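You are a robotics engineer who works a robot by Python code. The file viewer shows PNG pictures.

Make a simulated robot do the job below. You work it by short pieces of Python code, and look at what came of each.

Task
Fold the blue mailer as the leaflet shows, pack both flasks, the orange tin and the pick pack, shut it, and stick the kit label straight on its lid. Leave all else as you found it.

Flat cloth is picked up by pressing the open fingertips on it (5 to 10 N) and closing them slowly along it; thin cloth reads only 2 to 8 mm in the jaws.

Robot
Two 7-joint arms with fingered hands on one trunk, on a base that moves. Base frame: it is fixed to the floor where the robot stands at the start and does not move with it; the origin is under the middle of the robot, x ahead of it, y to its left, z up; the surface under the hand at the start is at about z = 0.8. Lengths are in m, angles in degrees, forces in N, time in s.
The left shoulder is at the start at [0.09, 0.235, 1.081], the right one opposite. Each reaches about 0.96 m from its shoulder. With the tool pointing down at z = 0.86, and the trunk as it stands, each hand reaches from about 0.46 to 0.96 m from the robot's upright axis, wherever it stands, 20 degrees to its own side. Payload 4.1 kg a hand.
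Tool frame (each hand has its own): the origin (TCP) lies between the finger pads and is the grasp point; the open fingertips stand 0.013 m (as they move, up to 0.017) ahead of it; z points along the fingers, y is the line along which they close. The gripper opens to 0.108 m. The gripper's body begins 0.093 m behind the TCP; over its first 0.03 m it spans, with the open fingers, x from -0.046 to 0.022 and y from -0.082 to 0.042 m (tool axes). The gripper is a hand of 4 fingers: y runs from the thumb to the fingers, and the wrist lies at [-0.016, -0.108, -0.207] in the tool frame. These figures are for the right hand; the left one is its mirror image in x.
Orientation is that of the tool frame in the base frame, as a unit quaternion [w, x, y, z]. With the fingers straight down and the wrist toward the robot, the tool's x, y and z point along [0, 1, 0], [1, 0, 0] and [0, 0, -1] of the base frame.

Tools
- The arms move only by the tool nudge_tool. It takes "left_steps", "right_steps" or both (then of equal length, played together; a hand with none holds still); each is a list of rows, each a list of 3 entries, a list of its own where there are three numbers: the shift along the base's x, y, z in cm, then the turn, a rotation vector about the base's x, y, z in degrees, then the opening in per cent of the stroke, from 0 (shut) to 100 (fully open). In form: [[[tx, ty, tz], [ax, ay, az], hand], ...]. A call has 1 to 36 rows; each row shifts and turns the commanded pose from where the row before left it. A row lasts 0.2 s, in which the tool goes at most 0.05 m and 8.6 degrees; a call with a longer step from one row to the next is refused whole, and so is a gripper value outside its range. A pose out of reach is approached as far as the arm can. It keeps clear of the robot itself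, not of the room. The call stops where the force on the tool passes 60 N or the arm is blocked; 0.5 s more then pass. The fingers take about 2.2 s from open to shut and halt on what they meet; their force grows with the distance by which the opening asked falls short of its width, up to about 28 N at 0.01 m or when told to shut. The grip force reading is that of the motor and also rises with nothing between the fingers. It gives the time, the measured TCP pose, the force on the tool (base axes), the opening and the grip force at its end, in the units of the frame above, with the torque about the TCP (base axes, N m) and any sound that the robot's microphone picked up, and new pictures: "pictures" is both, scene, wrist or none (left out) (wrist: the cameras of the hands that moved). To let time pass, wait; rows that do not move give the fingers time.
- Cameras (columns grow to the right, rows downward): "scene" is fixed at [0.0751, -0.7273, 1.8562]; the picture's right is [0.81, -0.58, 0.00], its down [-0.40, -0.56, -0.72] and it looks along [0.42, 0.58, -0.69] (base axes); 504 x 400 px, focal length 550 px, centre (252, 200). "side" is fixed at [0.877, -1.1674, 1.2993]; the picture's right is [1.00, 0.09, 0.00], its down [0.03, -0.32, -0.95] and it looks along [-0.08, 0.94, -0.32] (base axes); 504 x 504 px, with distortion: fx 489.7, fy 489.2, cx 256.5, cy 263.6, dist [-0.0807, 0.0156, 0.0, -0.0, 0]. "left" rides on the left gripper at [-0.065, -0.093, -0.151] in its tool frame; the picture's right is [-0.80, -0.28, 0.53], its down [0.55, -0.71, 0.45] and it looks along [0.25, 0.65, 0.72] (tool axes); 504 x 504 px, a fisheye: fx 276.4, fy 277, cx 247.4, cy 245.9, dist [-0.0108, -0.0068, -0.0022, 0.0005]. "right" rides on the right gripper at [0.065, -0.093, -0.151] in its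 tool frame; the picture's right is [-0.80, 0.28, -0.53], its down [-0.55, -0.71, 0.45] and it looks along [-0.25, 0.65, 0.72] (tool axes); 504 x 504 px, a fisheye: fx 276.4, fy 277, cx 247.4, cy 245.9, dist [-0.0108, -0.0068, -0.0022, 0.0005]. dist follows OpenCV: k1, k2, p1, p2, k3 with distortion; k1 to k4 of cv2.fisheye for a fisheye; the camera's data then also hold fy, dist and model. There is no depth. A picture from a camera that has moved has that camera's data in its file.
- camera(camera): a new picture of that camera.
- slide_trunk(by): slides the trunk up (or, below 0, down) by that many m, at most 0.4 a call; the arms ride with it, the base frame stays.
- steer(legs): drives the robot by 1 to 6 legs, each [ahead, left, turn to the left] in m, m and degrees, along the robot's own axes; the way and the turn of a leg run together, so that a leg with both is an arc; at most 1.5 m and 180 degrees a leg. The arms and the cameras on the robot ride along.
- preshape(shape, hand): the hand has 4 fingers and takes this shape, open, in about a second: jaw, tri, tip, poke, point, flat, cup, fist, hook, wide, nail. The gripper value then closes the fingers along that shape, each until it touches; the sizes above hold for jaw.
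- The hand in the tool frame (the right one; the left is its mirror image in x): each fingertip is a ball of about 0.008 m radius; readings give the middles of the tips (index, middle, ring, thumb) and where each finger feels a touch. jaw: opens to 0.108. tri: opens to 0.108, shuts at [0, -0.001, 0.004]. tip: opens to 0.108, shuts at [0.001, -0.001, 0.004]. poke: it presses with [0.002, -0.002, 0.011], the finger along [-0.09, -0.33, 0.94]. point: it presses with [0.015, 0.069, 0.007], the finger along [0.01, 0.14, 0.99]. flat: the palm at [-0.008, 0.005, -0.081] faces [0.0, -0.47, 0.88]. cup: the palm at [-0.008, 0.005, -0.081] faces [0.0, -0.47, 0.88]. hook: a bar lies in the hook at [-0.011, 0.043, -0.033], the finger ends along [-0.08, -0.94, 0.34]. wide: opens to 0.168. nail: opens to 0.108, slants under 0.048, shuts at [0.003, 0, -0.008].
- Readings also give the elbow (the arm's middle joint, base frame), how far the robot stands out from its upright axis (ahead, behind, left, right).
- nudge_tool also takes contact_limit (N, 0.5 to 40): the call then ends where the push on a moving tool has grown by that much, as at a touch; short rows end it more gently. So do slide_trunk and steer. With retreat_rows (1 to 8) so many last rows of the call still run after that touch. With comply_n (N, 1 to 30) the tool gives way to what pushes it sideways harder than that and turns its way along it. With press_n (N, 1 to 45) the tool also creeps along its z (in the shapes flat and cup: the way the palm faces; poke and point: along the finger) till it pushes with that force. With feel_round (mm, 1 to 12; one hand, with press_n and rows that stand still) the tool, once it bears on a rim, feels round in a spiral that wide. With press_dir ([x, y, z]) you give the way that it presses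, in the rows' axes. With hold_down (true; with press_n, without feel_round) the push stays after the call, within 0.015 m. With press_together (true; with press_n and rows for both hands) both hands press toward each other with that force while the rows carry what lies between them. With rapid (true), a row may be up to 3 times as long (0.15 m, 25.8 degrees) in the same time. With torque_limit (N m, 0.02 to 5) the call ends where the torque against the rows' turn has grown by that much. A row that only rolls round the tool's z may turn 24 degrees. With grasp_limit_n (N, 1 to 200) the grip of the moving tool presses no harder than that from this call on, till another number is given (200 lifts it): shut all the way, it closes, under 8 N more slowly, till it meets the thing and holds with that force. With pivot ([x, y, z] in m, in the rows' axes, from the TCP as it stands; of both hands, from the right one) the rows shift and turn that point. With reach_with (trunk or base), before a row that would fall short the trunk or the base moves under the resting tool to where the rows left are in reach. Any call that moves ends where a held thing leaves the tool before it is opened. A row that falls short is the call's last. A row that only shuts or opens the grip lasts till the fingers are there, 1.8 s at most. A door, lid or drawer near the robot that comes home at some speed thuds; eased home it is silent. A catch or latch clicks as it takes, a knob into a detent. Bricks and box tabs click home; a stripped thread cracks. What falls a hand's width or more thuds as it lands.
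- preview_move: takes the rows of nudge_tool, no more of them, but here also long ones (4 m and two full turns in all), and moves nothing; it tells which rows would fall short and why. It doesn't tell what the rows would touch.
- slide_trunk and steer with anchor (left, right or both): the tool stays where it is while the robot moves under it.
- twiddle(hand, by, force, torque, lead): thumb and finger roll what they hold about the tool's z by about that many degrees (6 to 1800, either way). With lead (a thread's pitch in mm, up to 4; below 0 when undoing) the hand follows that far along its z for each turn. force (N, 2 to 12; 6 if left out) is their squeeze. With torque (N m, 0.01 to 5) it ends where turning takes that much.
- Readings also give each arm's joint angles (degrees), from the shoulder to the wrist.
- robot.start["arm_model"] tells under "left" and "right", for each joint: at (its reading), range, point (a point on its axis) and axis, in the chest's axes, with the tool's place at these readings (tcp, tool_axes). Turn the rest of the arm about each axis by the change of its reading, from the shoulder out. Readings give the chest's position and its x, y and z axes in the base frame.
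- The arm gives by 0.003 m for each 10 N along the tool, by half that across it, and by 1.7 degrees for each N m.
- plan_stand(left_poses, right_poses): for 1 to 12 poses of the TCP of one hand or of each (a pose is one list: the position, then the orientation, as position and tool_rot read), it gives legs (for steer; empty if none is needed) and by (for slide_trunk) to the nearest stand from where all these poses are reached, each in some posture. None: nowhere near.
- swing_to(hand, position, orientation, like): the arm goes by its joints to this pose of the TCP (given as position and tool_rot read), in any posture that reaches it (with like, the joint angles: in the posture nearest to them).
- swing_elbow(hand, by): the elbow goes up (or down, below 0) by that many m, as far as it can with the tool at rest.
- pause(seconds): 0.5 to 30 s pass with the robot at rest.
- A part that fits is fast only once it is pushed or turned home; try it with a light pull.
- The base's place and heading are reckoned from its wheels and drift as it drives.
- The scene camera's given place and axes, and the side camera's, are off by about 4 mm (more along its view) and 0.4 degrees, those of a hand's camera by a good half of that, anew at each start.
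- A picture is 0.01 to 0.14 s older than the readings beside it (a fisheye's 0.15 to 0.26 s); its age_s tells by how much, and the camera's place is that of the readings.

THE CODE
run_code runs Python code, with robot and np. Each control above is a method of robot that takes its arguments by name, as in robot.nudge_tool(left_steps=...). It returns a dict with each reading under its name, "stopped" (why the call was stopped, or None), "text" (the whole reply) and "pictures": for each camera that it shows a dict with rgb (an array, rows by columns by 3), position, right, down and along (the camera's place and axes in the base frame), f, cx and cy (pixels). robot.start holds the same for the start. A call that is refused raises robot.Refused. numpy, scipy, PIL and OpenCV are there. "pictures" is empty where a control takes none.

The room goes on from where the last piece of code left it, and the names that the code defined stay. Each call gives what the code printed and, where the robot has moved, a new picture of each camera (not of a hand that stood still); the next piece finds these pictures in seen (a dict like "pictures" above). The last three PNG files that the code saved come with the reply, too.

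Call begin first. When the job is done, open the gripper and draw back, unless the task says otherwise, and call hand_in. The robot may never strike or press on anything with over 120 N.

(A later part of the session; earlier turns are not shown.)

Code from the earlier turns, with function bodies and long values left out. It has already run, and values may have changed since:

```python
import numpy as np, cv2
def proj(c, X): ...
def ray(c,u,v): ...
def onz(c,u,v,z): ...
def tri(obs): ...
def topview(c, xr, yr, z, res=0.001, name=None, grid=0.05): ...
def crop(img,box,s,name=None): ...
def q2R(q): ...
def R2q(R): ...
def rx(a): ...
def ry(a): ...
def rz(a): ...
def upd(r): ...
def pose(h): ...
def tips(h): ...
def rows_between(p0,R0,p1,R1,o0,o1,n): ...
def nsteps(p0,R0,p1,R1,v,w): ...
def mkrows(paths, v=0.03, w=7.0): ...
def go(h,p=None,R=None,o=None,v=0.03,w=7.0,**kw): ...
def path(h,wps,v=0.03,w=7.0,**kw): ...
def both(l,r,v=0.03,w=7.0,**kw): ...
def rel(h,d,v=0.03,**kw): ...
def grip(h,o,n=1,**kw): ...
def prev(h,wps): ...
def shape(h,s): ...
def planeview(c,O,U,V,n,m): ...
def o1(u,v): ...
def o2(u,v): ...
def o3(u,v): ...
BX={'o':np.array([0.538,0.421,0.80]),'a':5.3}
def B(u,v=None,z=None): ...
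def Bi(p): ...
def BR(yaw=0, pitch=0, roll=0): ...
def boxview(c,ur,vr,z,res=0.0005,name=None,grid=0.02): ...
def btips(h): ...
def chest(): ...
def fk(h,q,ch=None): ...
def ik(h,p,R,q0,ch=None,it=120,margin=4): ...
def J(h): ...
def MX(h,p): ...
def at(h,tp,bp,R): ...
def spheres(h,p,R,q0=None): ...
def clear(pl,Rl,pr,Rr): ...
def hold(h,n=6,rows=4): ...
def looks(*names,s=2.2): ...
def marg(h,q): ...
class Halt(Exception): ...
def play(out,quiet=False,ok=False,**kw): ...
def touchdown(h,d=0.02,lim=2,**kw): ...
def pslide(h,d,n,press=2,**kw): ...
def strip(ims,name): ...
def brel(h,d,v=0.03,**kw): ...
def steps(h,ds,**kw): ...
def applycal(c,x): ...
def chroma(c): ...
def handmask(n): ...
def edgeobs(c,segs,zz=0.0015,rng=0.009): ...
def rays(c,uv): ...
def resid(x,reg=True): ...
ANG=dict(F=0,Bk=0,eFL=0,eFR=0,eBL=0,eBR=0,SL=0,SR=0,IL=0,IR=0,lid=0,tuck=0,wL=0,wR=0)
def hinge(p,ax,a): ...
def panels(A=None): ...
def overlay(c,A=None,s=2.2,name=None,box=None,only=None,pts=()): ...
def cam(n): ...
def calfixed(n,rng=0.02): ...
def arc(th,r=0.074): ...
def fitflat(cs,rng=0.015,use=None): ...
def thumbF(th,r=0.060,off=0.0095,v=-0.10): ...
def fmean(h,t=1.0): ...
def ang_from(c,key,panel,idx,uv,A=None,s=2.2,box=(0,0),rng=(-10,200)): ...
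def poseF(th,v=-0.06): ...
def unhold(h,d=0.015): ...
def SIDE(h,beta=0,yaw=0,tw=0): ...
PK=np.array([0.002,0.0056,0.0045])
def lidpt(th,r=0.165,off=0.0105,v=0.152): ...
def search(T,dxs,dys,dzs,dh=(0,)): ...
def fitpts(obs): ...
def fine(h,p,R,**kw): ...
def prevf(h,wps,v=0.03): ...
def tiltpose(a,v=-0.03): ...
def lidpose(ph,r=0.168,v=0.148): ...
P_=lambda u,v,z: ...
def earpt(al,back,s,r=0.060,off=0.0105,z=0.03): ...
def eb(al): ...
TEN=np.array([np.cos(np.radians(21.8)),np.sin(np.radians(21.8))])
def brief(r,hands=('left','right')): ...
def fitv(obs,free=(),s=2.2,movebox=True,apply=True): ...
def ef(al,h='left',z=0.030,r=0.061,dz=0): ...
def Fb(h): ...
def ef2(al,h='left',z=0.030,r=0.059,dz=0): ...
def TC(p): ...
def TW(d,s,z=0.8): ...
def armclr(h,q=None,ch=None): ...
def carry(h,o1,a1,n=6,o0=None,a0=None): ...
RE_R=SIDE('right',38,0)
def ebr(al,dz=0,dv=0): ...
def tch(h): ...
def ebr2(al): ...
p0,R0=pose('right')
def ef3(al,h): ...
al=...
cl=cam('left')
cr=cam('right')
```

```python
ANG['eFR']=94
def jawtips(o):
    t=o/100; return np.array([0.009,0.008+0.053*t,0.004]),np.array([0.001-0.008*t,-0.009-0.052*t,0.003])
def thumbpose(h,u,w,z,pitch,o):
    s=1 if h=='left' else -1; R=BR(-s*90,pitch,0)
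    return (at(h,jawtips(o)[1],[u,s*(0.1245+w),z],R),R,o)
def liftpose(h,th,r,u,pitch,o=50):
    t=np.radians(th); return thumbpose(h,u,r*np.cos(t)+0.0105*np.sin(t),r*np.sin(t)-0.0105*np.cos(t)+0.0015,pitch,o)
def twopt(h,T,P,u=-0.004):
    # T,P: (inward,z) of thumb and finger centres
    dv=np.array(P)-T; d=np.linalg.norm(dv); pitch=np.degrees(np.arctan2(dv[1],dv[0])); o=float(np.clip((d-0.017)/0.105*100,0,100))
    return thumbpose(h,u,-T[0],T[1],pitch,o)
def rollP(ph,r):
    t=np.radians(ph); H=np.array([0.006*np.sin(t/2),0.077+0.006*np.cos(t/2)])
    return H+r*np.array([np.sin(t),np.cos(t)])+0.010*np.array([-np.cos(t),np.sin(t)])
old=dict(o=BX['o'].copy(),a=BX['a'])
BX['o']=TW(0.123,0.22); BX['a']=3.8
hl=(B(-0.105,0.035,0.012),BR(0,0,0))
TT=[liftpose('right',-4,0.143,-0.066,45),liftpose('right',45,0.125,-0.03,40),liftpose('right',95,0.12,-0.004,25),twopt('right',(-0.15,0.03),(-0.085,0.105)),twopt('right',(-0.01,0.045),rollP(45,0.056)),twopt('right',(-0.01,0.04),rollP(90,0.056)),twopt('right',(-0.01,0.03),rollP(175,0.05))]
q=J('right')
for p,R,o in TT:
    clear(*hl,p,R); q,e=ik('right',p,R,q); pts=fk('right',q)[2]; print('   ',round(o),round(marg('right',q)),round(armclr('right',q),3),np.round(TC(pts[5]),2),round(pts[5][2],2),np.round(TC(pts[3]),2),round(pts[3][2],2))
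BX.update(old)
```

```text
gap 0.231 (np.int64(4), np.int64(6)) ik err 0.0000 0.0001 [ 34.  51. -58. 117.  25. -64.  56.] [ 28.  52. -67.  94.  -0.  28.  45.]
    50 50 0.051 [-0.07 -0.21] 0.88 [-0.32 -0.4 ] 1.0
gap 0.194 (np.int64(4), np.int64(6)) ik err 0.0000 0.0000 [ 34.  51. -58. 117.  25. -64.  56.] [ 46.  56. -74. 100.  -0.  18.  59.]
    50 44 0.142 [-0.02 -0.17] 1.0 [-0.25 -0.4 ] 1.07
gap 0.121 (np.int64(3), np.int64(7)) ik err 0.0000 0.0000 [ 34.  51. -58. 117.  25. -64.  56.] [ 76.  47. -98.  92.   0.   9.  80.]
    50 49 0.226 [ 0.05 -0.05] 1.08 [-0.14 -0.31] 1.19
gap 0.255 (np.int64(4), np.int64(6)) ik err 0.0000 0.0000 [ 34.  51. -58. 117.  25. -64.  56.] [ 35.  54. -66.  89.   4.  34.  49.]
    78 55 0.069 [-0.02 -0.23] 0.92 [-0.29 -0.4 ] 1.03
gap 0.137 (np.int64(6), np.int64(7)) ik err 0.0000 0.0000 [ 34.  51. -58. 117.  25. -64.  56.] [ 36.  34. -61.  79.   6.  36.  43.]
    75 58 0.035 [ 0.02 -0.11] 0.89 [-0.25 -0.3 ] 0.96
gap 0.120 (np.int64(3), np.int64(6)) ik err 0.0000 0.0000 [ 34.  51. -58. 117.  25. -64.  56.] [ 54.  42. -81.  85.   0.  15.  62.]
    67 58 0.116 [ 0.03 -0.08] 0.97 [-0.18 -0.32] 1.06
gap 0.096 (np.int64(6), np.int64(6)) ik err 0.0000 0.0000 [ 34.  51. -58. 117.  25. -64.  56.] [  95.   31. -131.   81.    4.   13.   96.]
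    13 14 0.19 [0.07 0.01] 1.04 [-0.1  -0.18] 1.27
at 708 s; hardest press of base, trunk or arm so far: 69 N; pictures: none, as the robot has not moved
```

```python
go('right',B(-0.12,-0.26,0.17),BR(35,25,0),v=0.03,quiet=True); shape('right','jaw')
unhold('left',0.012)
Rp=BR(0,6,0)
path('left',[(B(-0.10,-0.012,0.04),BR(0,3,0),None),(B(-0.0815,-0.012,0.042),Rp,60)],v=0.008,quiet=True)
fine('left',B(-0.0815,-0.012,0.042),Rp,quiet=True)
grip('left',14,2,quiet=True); grip('left',0,2,grasp_limit_n=18,quiet=True)
rel('left',[0,0,0.0015],v=0.001)
tg_o=TW(0.123,0.22); tg_a=3.8
wp=carry('left',tg_o,tg_a,n=4)
for k in range(0,4,2):
    path('left',wp[k:k+2],v=0.008,w=2,quiet=True); print(round(armclr('left'),3),np.round(Fb('left'),1))
BX['o']=tg_o.copy(); BX['a']=tg_a
cl=cam('left'); cr=cam('right'); overlay(cl,name='a.png'); overlay(cr,name='b.png')
```

```text
t=718.3 | l box=[-80.7, -11.8, 42.1] F=[0.1, 0.8, 0.9] op=0.0000 g=17.5
    left_touch: [[-0.0094, 0.0013, 0.0034], [0.0103, 0.0005, 0.0044], [0.0288, 0.0002, -0.0013], [-0.0011, -0.0022, 0.0038]]
    hardest press of base, trunk or arm so far: 69 N
    stops so far: 1
0.124 [ 0.2  0.  -0.2]
0.09 [-0.5  0.3 -0.1]
at 722 s; hardest press of base, trunk or arm so far: 69 N; pictures: scene, right, left, side, a.png, b.png
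```

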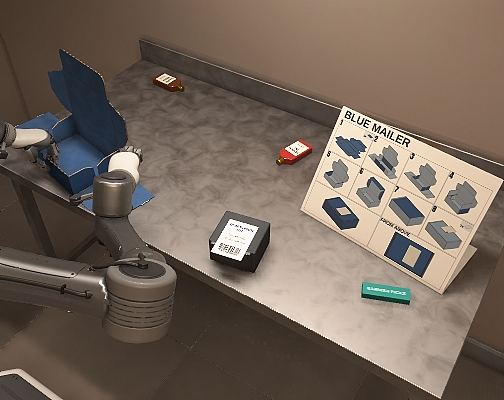

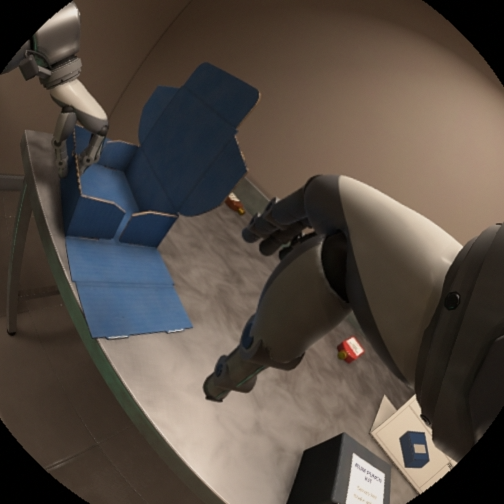

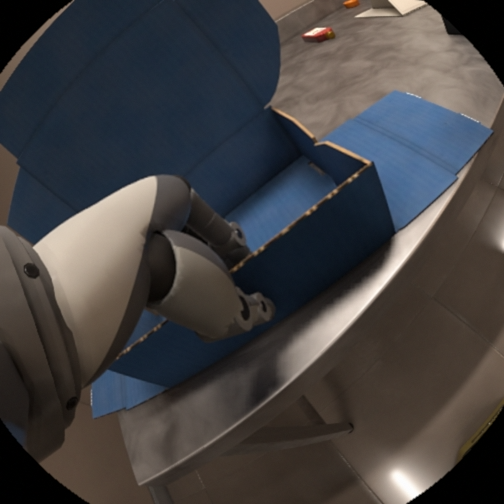

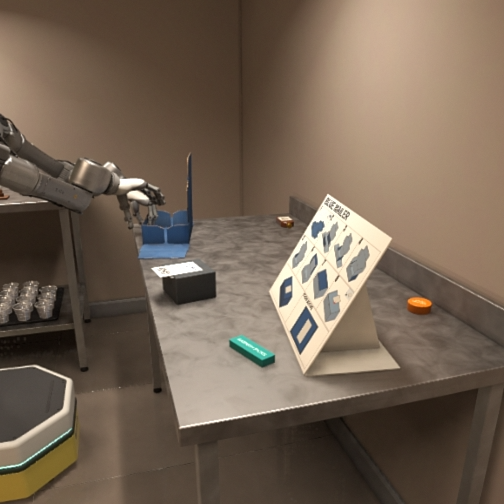

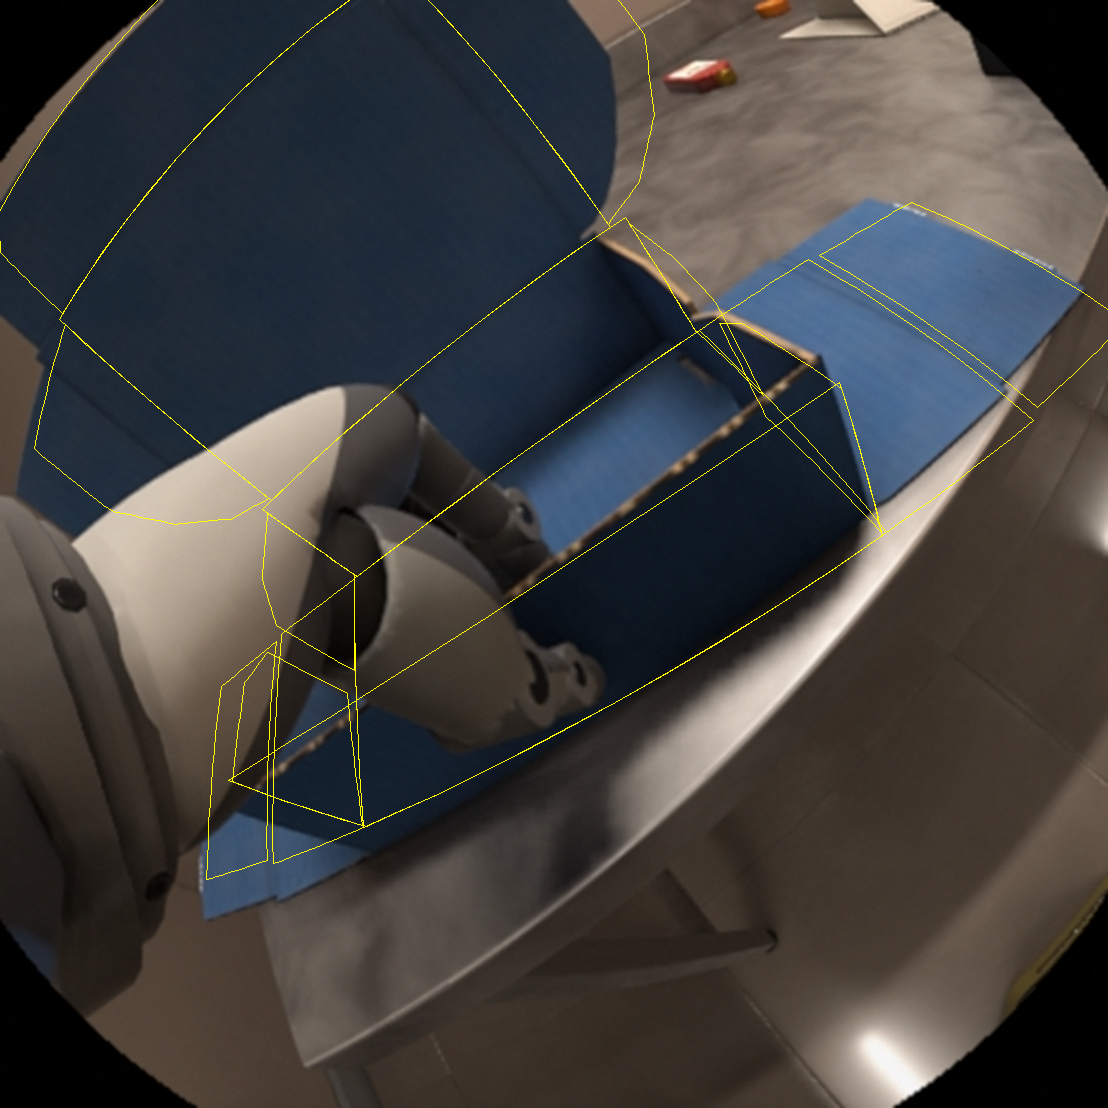

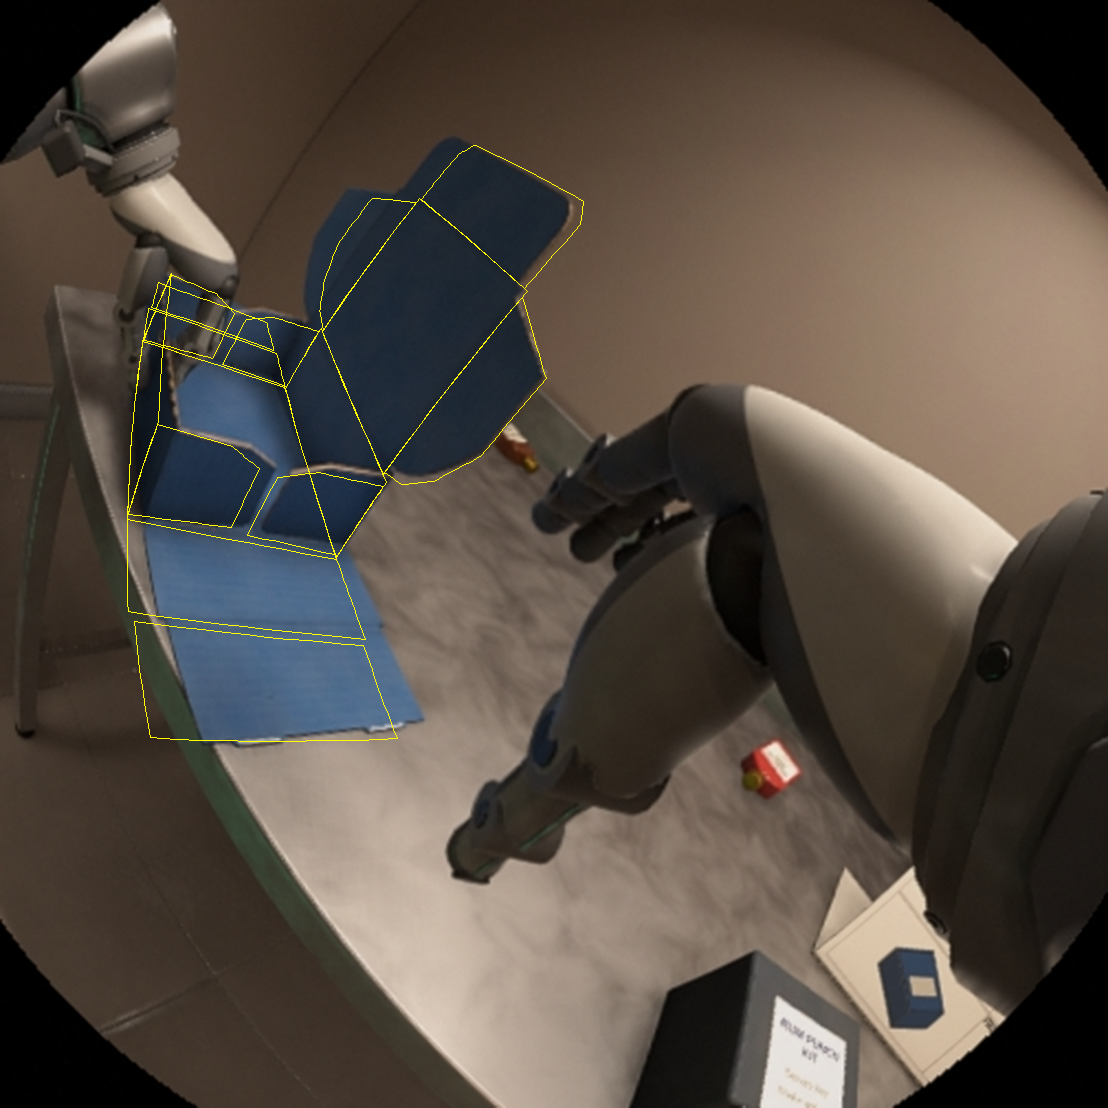

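```python
fitv([(cl,1083,286,'IR',1),(cl,866,198,'IR',2),(cl,205,919,'IL',1),(cl,816,357,'F',2),(cl,594,234,'Bk',2),(cr,204,742,'IR',1),(cr,425,720,'IR',2),(cr,179,428,'F',2),(cr,348,190,'wL',4)],free=('F','Bk'))
print(TC(BX['o']))
for uv in [(305,1065),(500,925),(700,770),(900,580)]: print(np.round(TC(onz(cl,uv[0]/2.2,uv[1]/2.2,0.8)),4))
for uv in [(57,287),(235,773),(340,925),(500,1105)]: print(np.round(TC(onz(cr,uv[0]/2.2,uv[1]/2.2,0.8)),4))
wp=carry('left',tg_o,tg_a-1,n=2); path('left',wp,v=0.006,w=1.5)
BX['o']=tg_o.copy(); BX['a']=tg_a-1
cl=cam('left'); cr=cam('right'); overlay(cl,name='a.png'); overlay(cr,name='b.png')
```

```text
res [[-3, 5], [-1, 2], [4, -1], [1, -1], [1, -4], [-1, -1], [-1, -2], [0, 1], [1, -5]]
move [-0.1  5.8  5.7] {'F': np.float64(89.6), 'Bk': np.float64(91.2)}
{'o': array([0.39356476, 0.59018471, 0.8       ]), 'a': np.float64(9.505125939814183)}
[0.12507349 0.22539926]
[-0.0031  0.4603]
[0.0038 0.3197]
[-0.0004  0.2277]
[-0.0078  0.1383]
[0.0005 0.4554]
[-0.     -0.0517]
[ 0.001  -0.1412]
[-0.0023 -0.26  ]
t=724.1 | l box=[-82.8, -5.4, 41.7] F=[0.1, 0.1, 0.6] op=0.0000 g=18.3
    left_touch: [[-0.0077, 0.003, 0.0042], [0.0082, -0.0009, 0.0029], [0.0272, -0.0031, -0.0021], [0.0002, -0.0022, 0.0031]]
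    hardest press of base, trunk or arm so far: 69 N
    stops so far: 1
at 724 s; hardest press of base, trunk or arm so far: 69 N; pictures: scene, left, side, a.png, b.png
```

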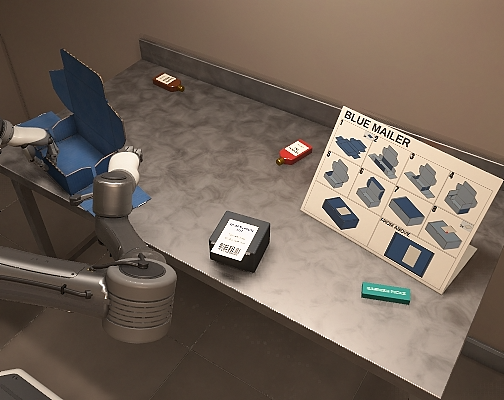

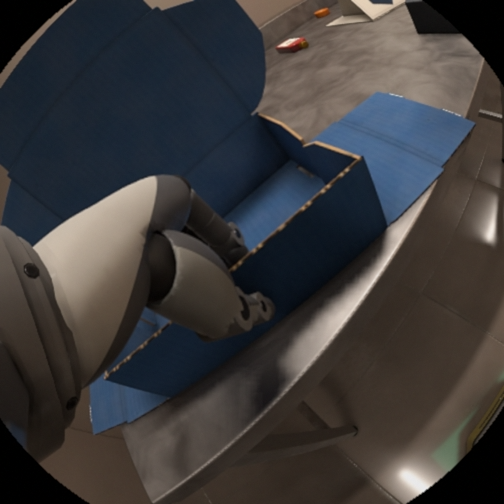

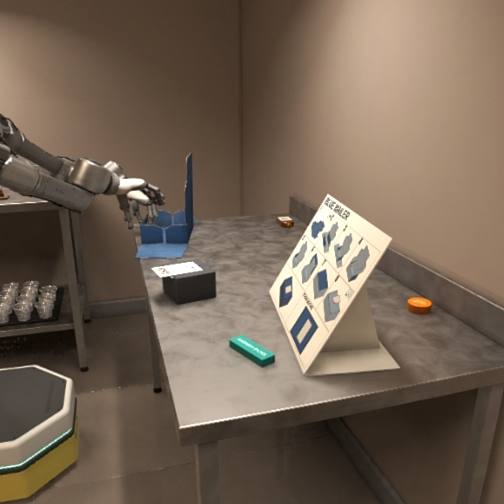

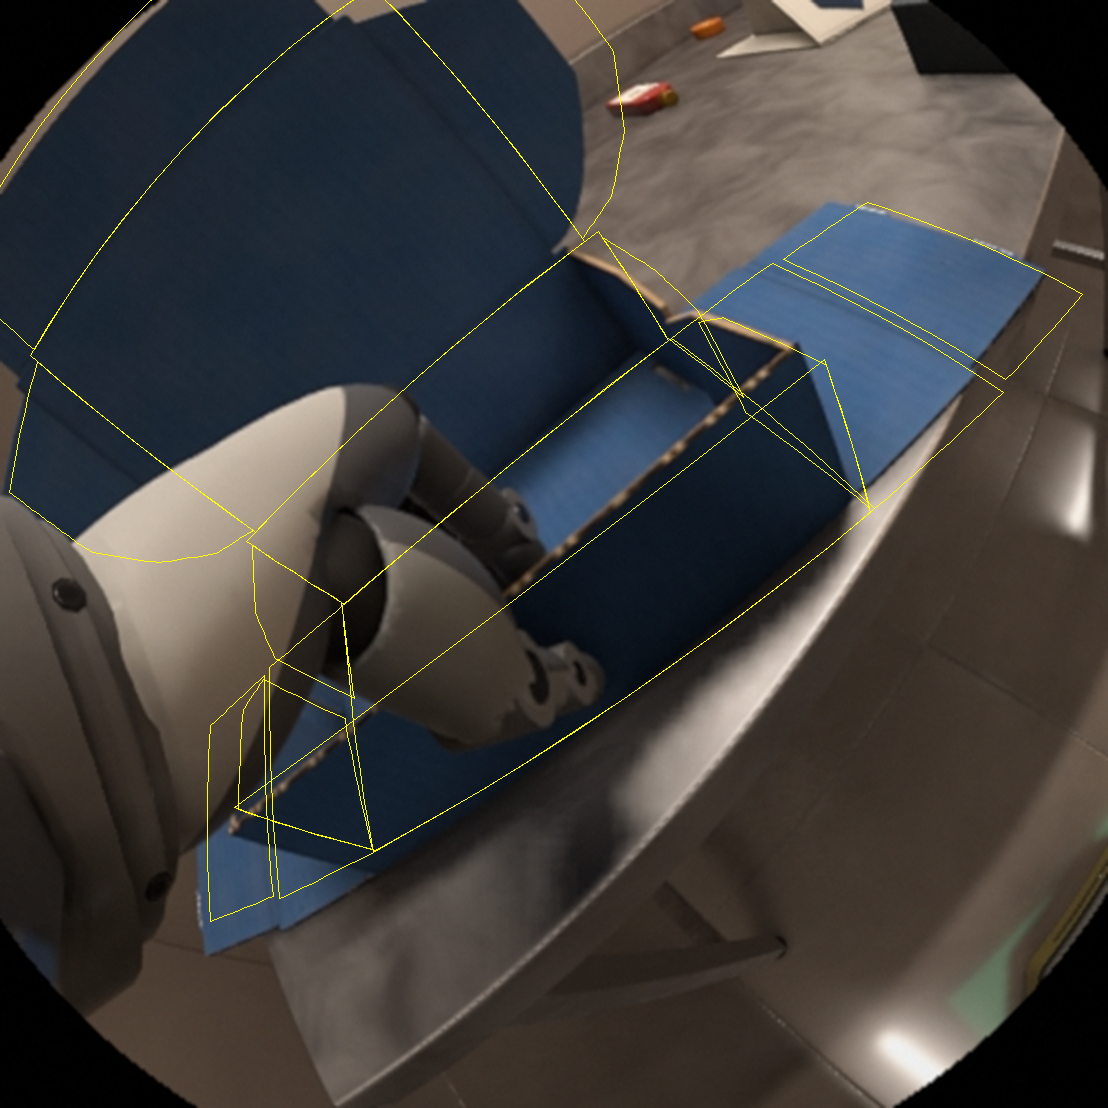

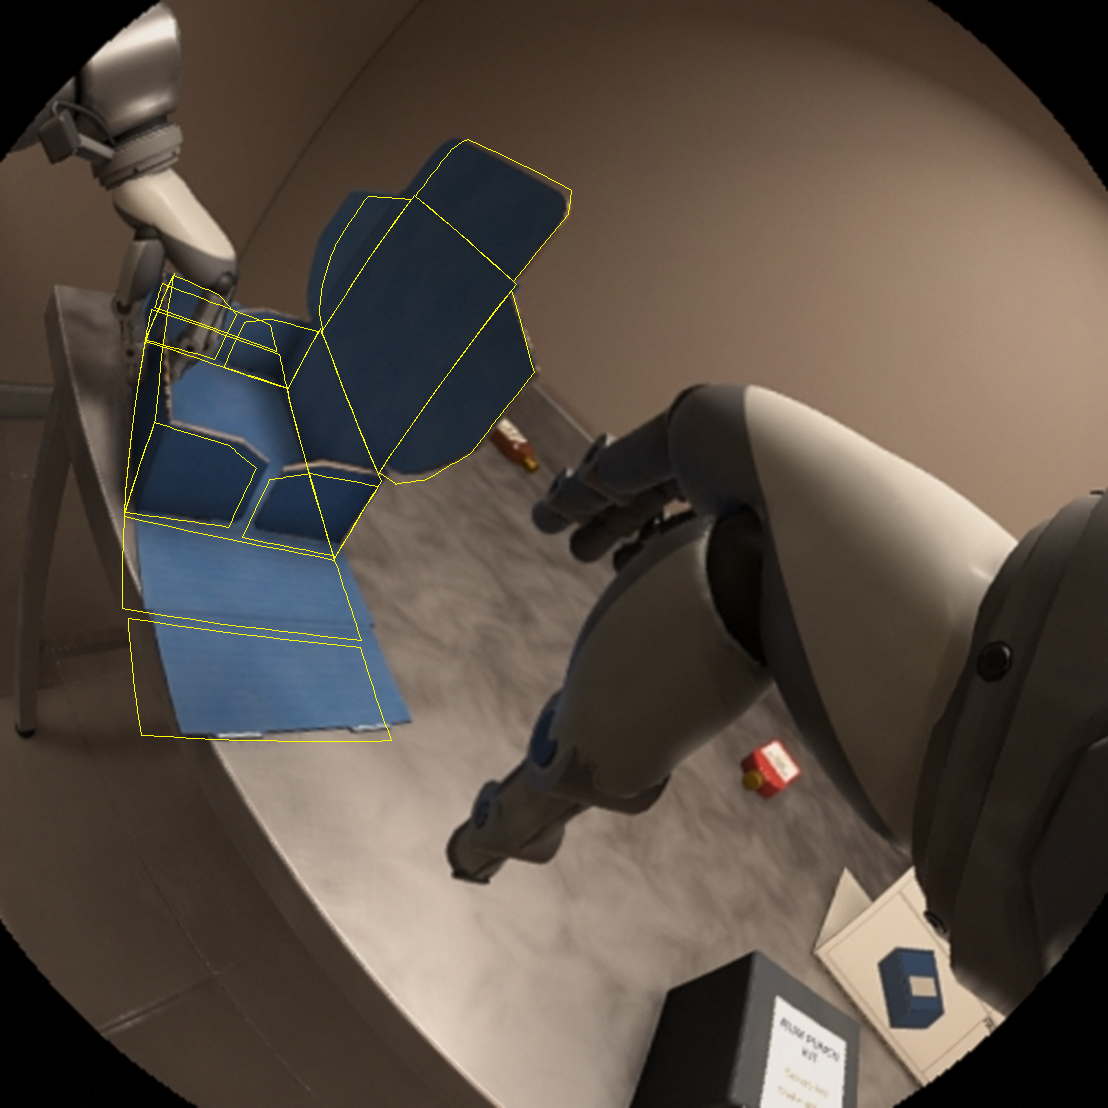

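```python
rel('left',np.r_[-0.015*TEN,0],v=0.004,quiet=True)
grip('left',40,2,quiet=True)
BX['a']=7.0; BX['o']=TW(0.109,0.226)
R=BR(0,0,0)
path('left',[(B(-0.083,0.0,0.042),BR(0,4,0),70),(B(-0.088,0.035,0.036),R,90),(B(-0.088,0.035,0.023),R,100)],v=0.008,quiet=True)
touchdown('left',0.015,3,quiet=True); hold('left',24,rows=6); print(btips('left'))
go('right',*liftpose('right',25,0.23,-0.09,45),v=0.03); print(J('right'),armclr('right'))
cl=cam('left'); cr=cam('right'); overlay(cl,name='a.png'); overlay(cr,name='b.png')
```

```text
t=732.2 | l box=[-86.9, 33.8, 14.9] F=[0.3, -0.2, -0.1] op=0.1046 g=0.1
    left_touch: [-, [0.0128, 0.065, 0.0132], -, -]
    hardest press of base, trunk or arm so far: 69 N
    stops so far: 1
    stopped in row 7 (left hand): the force on the tool changed by as much as was asked
t=733.7 | l box=[-85.8, 34.7, 11.0] F=[-6.4, 2.2, 24.3] op=0.1038 g=0.1
    left_mean force: [-3.47, 0.7, 16.27]
    left_still pressing with: 24
    left_touch: [-, [0.0094, 0.0628, 0.0125], -, -]
    right_mean force: [-0.05, -0.12, 0.06]
    hardest press of base, trunk or arm so far: 69 N
    stops so far: 1
[[ -24.4   25.6   10.5]
 [ -25.3   44.9   10.8]
 [ -22.6   61.2   14. ]
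 [-145.9   42.2    5.9]]
t=735.6 | r box=[-93.5, -315.2, 117.1] F=[0.5, 0.3, -0.3] op=0.0577 g=4.9
    left_still pressing with: 24
    left_touch: [-, [0.0091, 0.063, 0.0129], -, -]
    hardest press of base, trunk or arm so far: 69 N
    stops so far: 1
[ 21.2  66.  -52.5 107.3 -14.2  33.3  64.6] 0.16022338229473157
at 736 s; hardest press of base, trunk or arm so far: 69 N; pictures: scene, right, left, side, a.png, b.png
```

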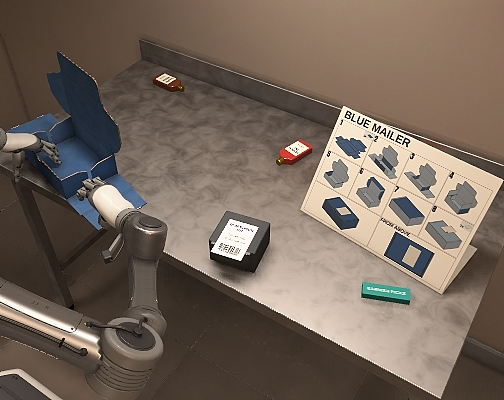

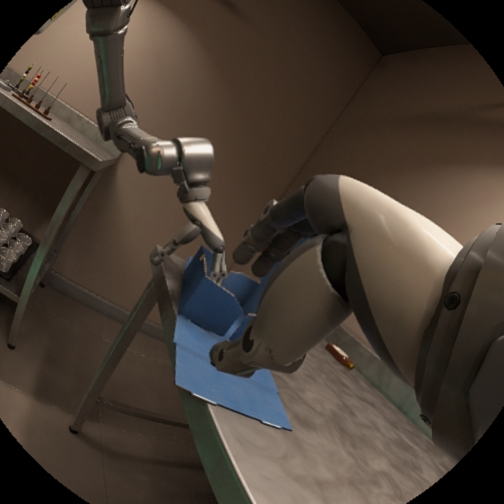

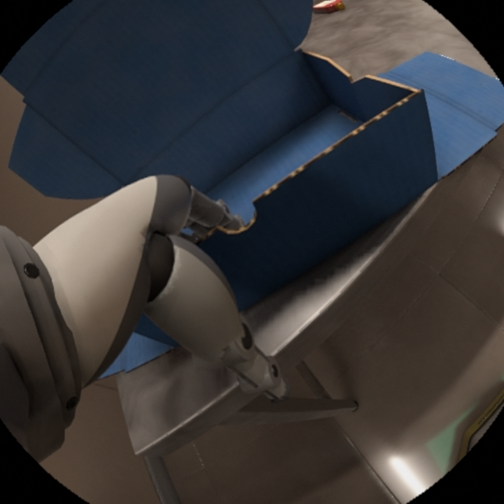

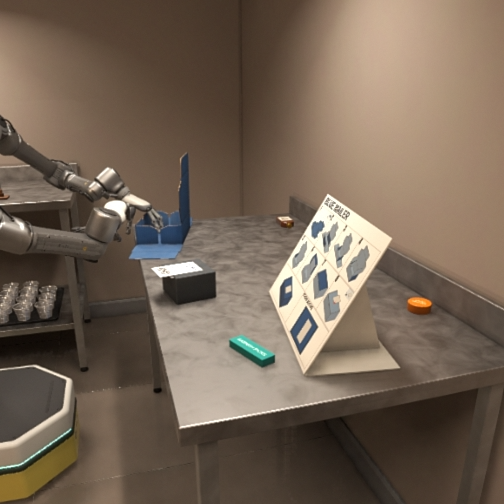

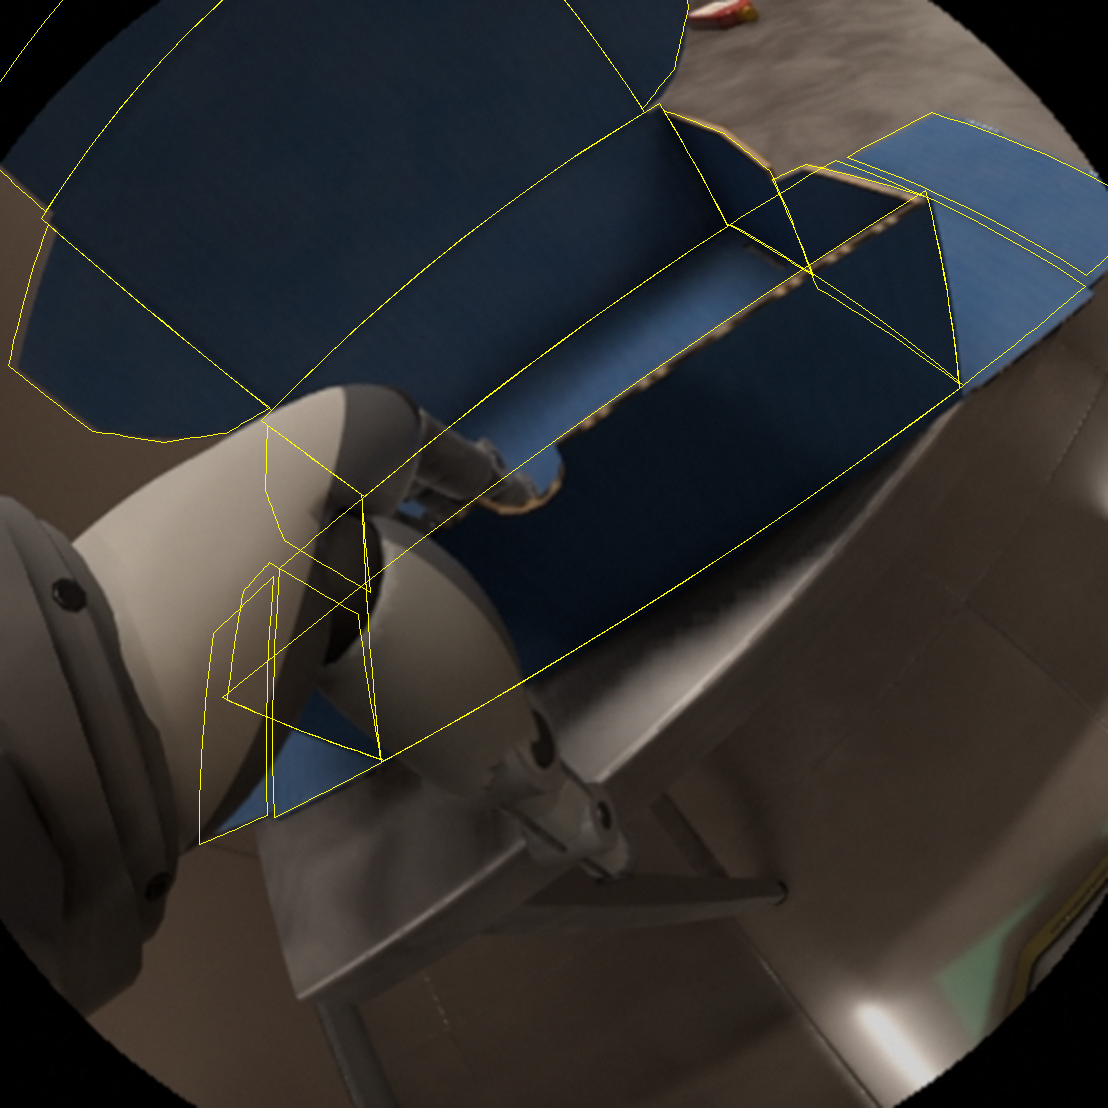

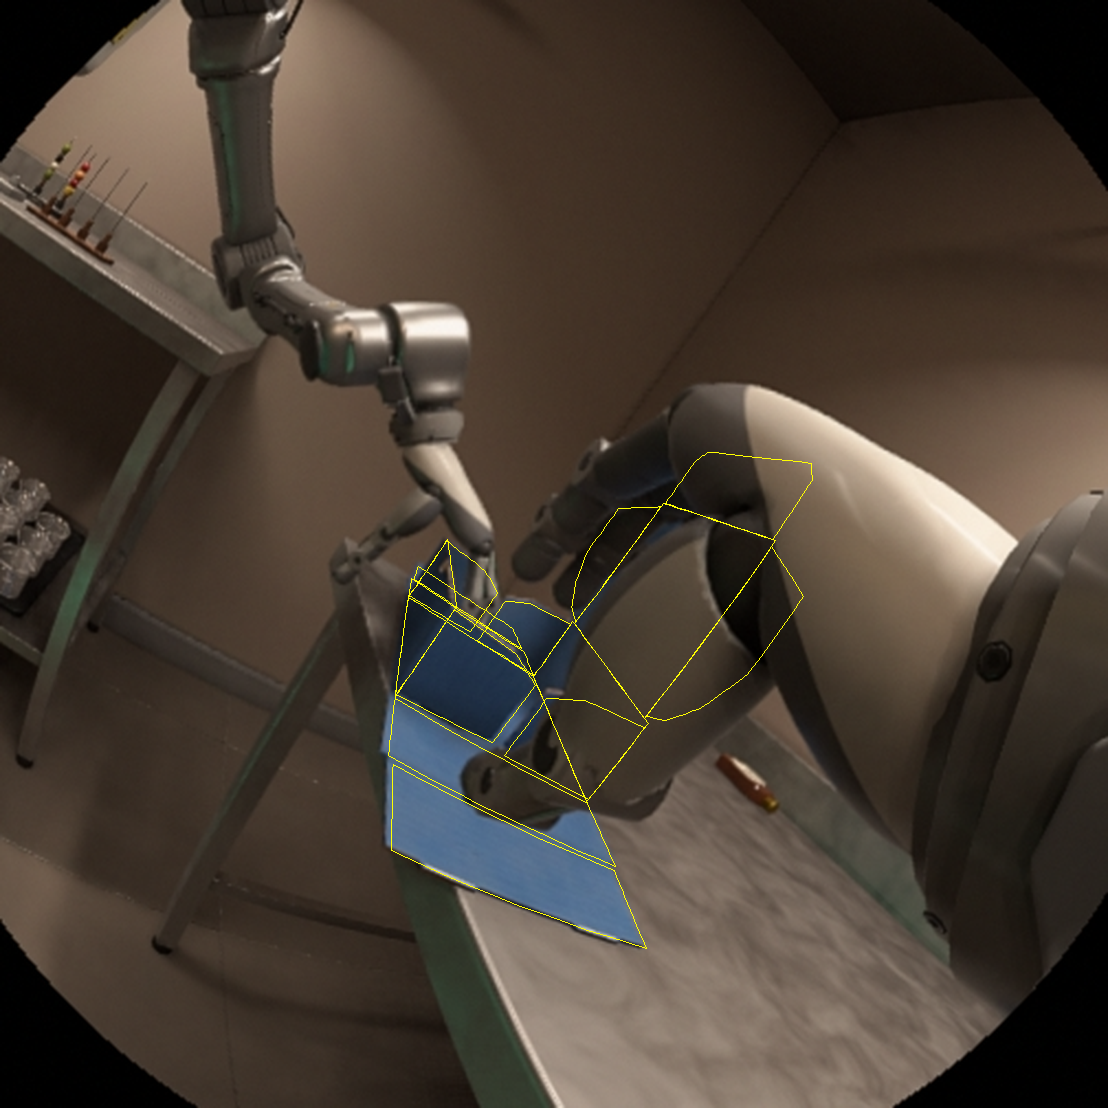

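```python
fitv([(cr,385,848,'IR',1),(cr,646,947,'IR',2),(cl,1093,295,'SR',1),(cl,932,113,'IR',2),(cl,925,198,'F',2),(cl,660,106,'Bk',2),(cl,275,815,'SL',1)],free=('F','Bk'))
print(TC(B(-0.0755,-0.278,0)),TC(B(-0.068,-0.265,0)))
path('right',[thumbpose('right',-0.070,0.185,0.02,45,50)],v=0.015,quiet=True)
fine('right',*thumbpose('right',-0.070,0.18,-0.018,45,50)[:2],v=0.006); print(btips('right'),armclr('right'))
go('right',*thumbpose('right',-0.068,0.140,-0.018,45,50),v=0.005,contact_limit=3,ok=True); print(btips('right'),armclr('right'))
cr=cam('right'); overlay(cr,name='b.png',only=['IR','SR'])
```

```text
res [[1, -3], [-4, 0], [-5, -4], [3, 1], [1, -2], [0, -2], [-3, 1]]
move [-0.5  1.1 -0.5] {'F': np.float64(89.4), 'Bk': np.float64(91.5)}
{'o': array([0.37796007, 0.58589293, 0.8       ]), 'a': np.float64(6.4686474794782285)}
[-0.03732567 -0.02093503] [-0.02665536 -0.01038066]
t=739.7 | r box=[-72.2, -282.3, 9.1] F=[0.0, 0.2, 0.3] op=0.0536 g=0.1
    left_still pressing with: 24
    left_touch: [-, [0.0089, 0.0646, 0.0126], -, -]
    hardest press of base, trunk or arm so far: 69 N
    stops so far: 1
[[ -80.4 -256.    30.5]
 [ -62.2 -255.8   30.8]
 [ -44.7 -257.7   34.4]
 [ -68.4 -304.3  -18.1]] 0.05801538651919292
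t=741.9 | r box=[-68.8, -242.5, 9.1] F=[-1.1, -0.5, -0.9] op=0.0536 g=0.0
    left_still pressing with: 24
    left_touch: [-, [0.0091, 0.0635, 0.0118], -, -]
    hardest press of base, trunk or arm so far: 69 N
    stops so far: 1
[[ -76.9 -216.1   30.4]
 [ -58.7 -215.9   30.6]
 [ -41.2 -217.8   34.2]
 [ -65.1 -264.8  -18. ]] 0.05072883059292015
at 742 s; hardest press of base, trunk or arm so far: 69 N; pictures: scene, right, side, b.png
```

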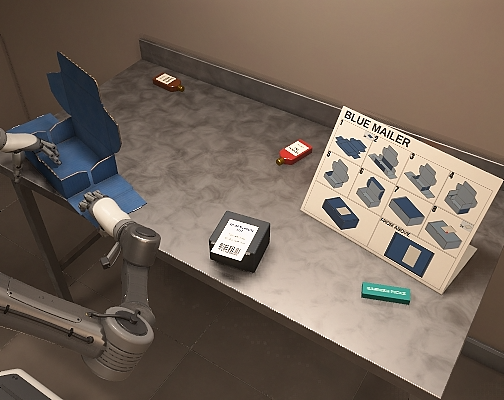

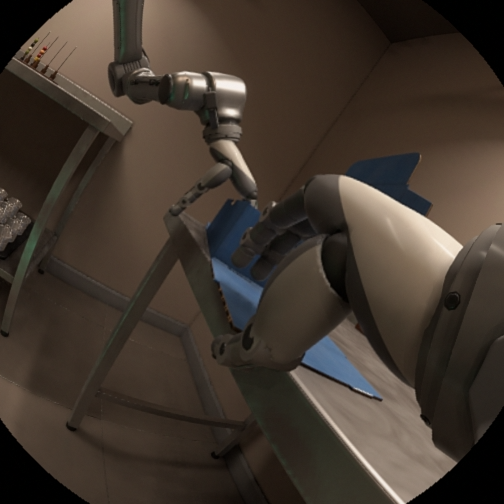

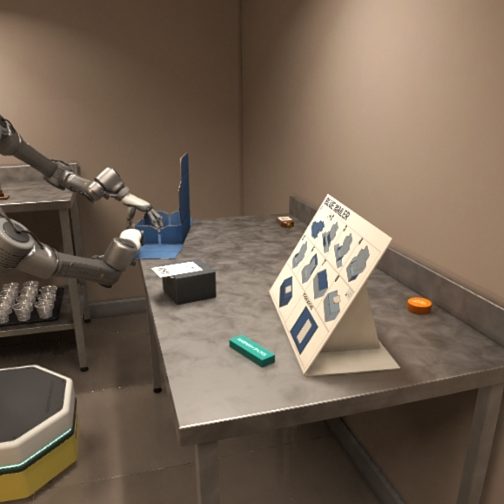

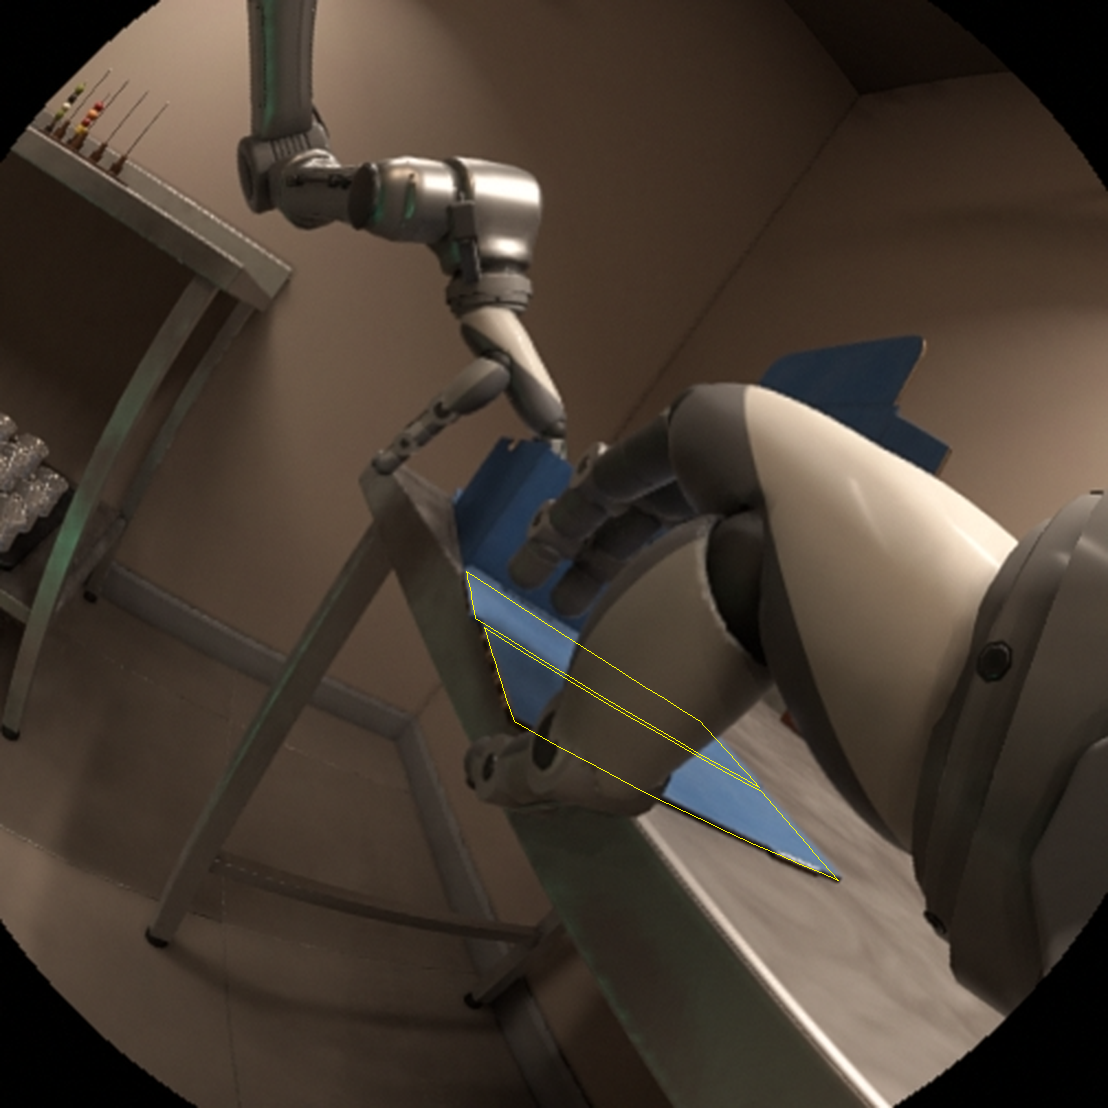

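```python
for th,r_,u_,pt in [(3,0.139,-0.065,45),(12,0.135,-0.06,45),(22,0.130,-0.045,45),(35,0.127,-0.025,42),(50,0.125,-0.01,38)]:
    go('right',*liftpose('right',th,r_,u_,pt),v=0.006,w=3,quiet=True); print(th,btips('right')[3],np.round(Fb('right'),1),tch('right'),round(armclr('right'),3))
    if np.linalg.norm(Fb('right'))>6: break
cl=cam('left'); overlay(cl,dict(SR=42,IR=20),name='a.png',only=['IR','SR'])
```

```text
3 [ -67.1 -264.2   -1.6] [-0.4 -0.4  0. ] [None, None, None, [-0.0015, -0.034, -0.0217]] 0.062
12 [ -59.9 -255.9   16.5] [-1.3 -1.1  0.8] [None, None, None, [-0.0024, -0.0352, -0.0264]] 0.076
22 [ -43.5 -250.    42.5] [-1.2 -1.1  0.3] [None, None, None, [-0.001, -0.034, -0.026]] 0.093
35 [ -24.5 -234.1   64.4] [-0.6 -0.6 -0.9] [None, None, None, [-0.0032, -0.0276, 0.0024]] 0.119
50 [  -9.5 -212.9   89. ] [-0.5 -1.4 -0.1] [None, None, None, [-0.0031, -0.0287, 0.003]] 0.158
at 749 s; hardest press of base, trunk or arm so far: 69 N; pictures: scene, right, side, a.png
```

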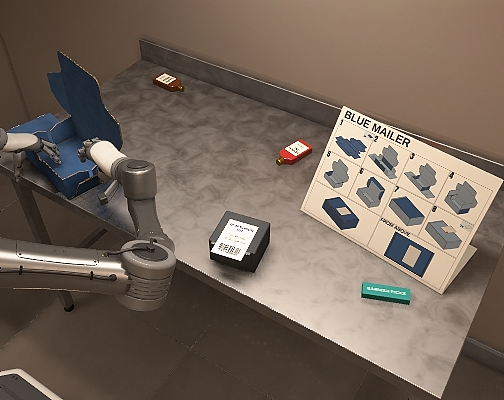

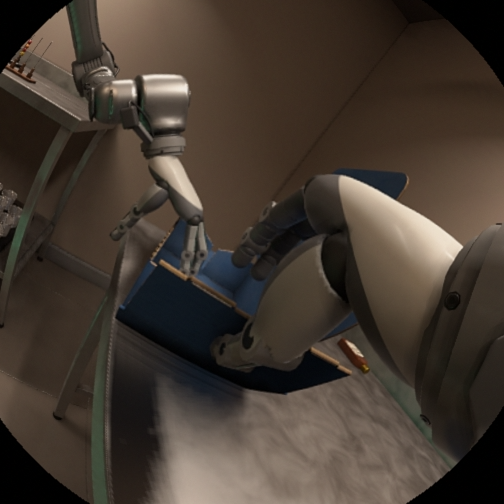

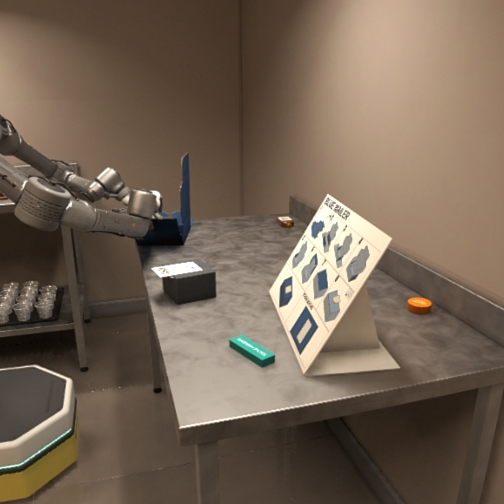

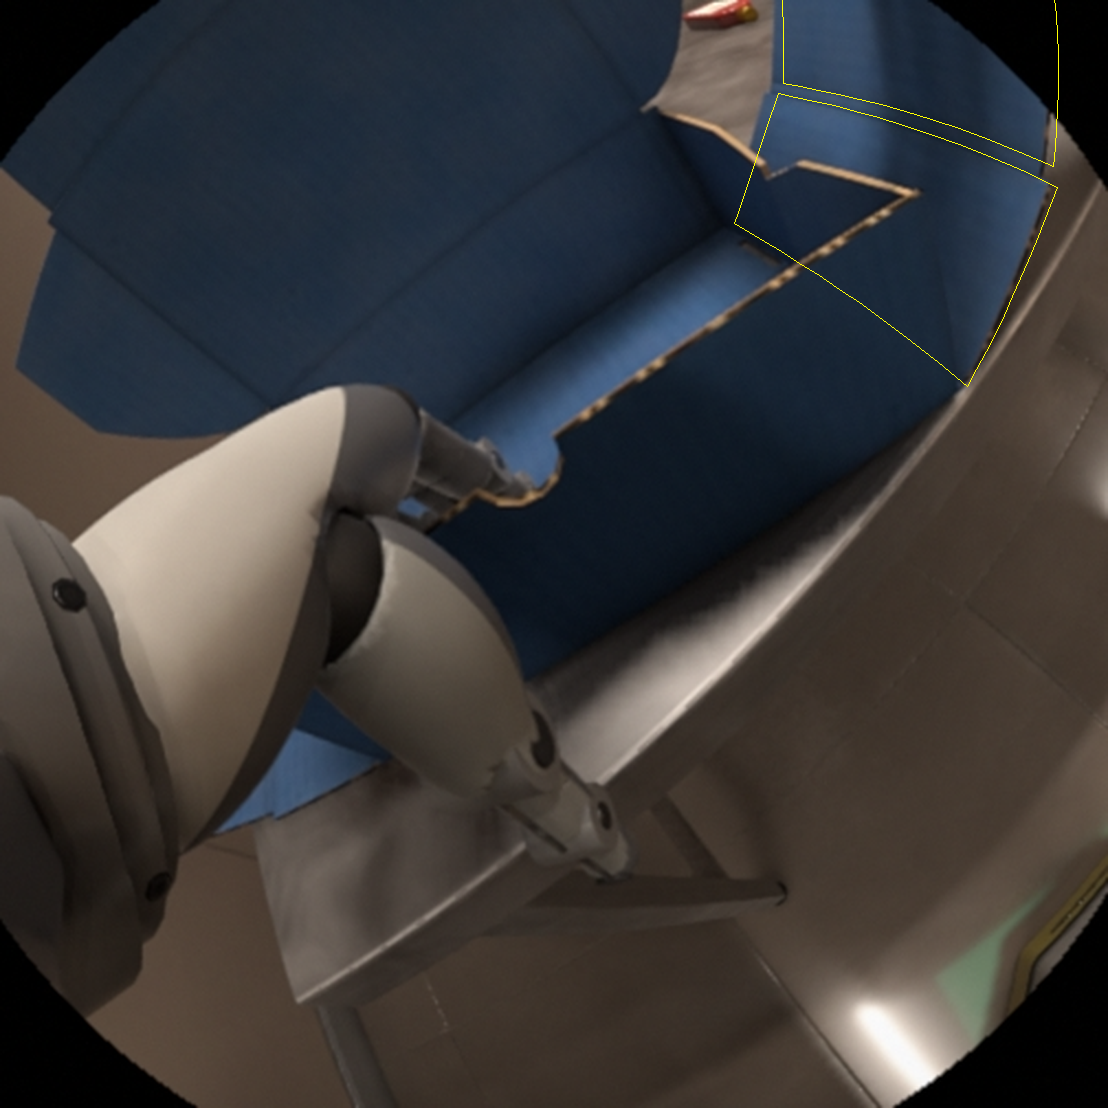

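```python
for th,r_,u_,pt in [(64,0.123,-0.006,36),(78,0.121,-0.004,35),(90,0.120,-0.004,35),(98,0.119,-0.004,35)]:
    go('right',*liftpose('right',th,r_,u_,pt),v=0.006,w=3,quiet=True); print(th,btips('right')[3],np.round(Fb('right'),1),tch('right'),round(armclr('right'),3))
    if np.linalg.norm(Fb('right'))>5: break
upd(robot.pause(seconds=2))
cl=cam('left'); cr=cam('right'); overlay(cl,dict(SR=90,IR=20),name='a.png',only=['IR','SR']); overlay(cr,dict(SR=90,IR=20),name='b.png',only=['IR','SR'])
```

```text
64 [  -5.1 -188.6  108.4] [ 0.1 -1.4 -0.1] [None, None, None, [-0.0042, -0.0286, 0.0053]] 0.184
78 [  -2.9 -159.7  115.3] [-0.7 -0.9 -1. ] [None, None, None, [-0.0036, -0.0277, 0.0063]] 0.194
90 [  -4.4 -134.1  122.1] [-0.5 -0.7 -1.5] [None, None, None, [-0.0035, -0.0298, 0.0085]] 0.2
98 [  -5.6 -119.6  120. ] [-0.9 -2.8  1.2] [None, None, None, [-0.0028, -0.0309, 0.0098]] 0.2
at 756 s; hardest press of base, trunk or arm so far: 69 N; pictures: scene, right, side, a.png, b.png
```

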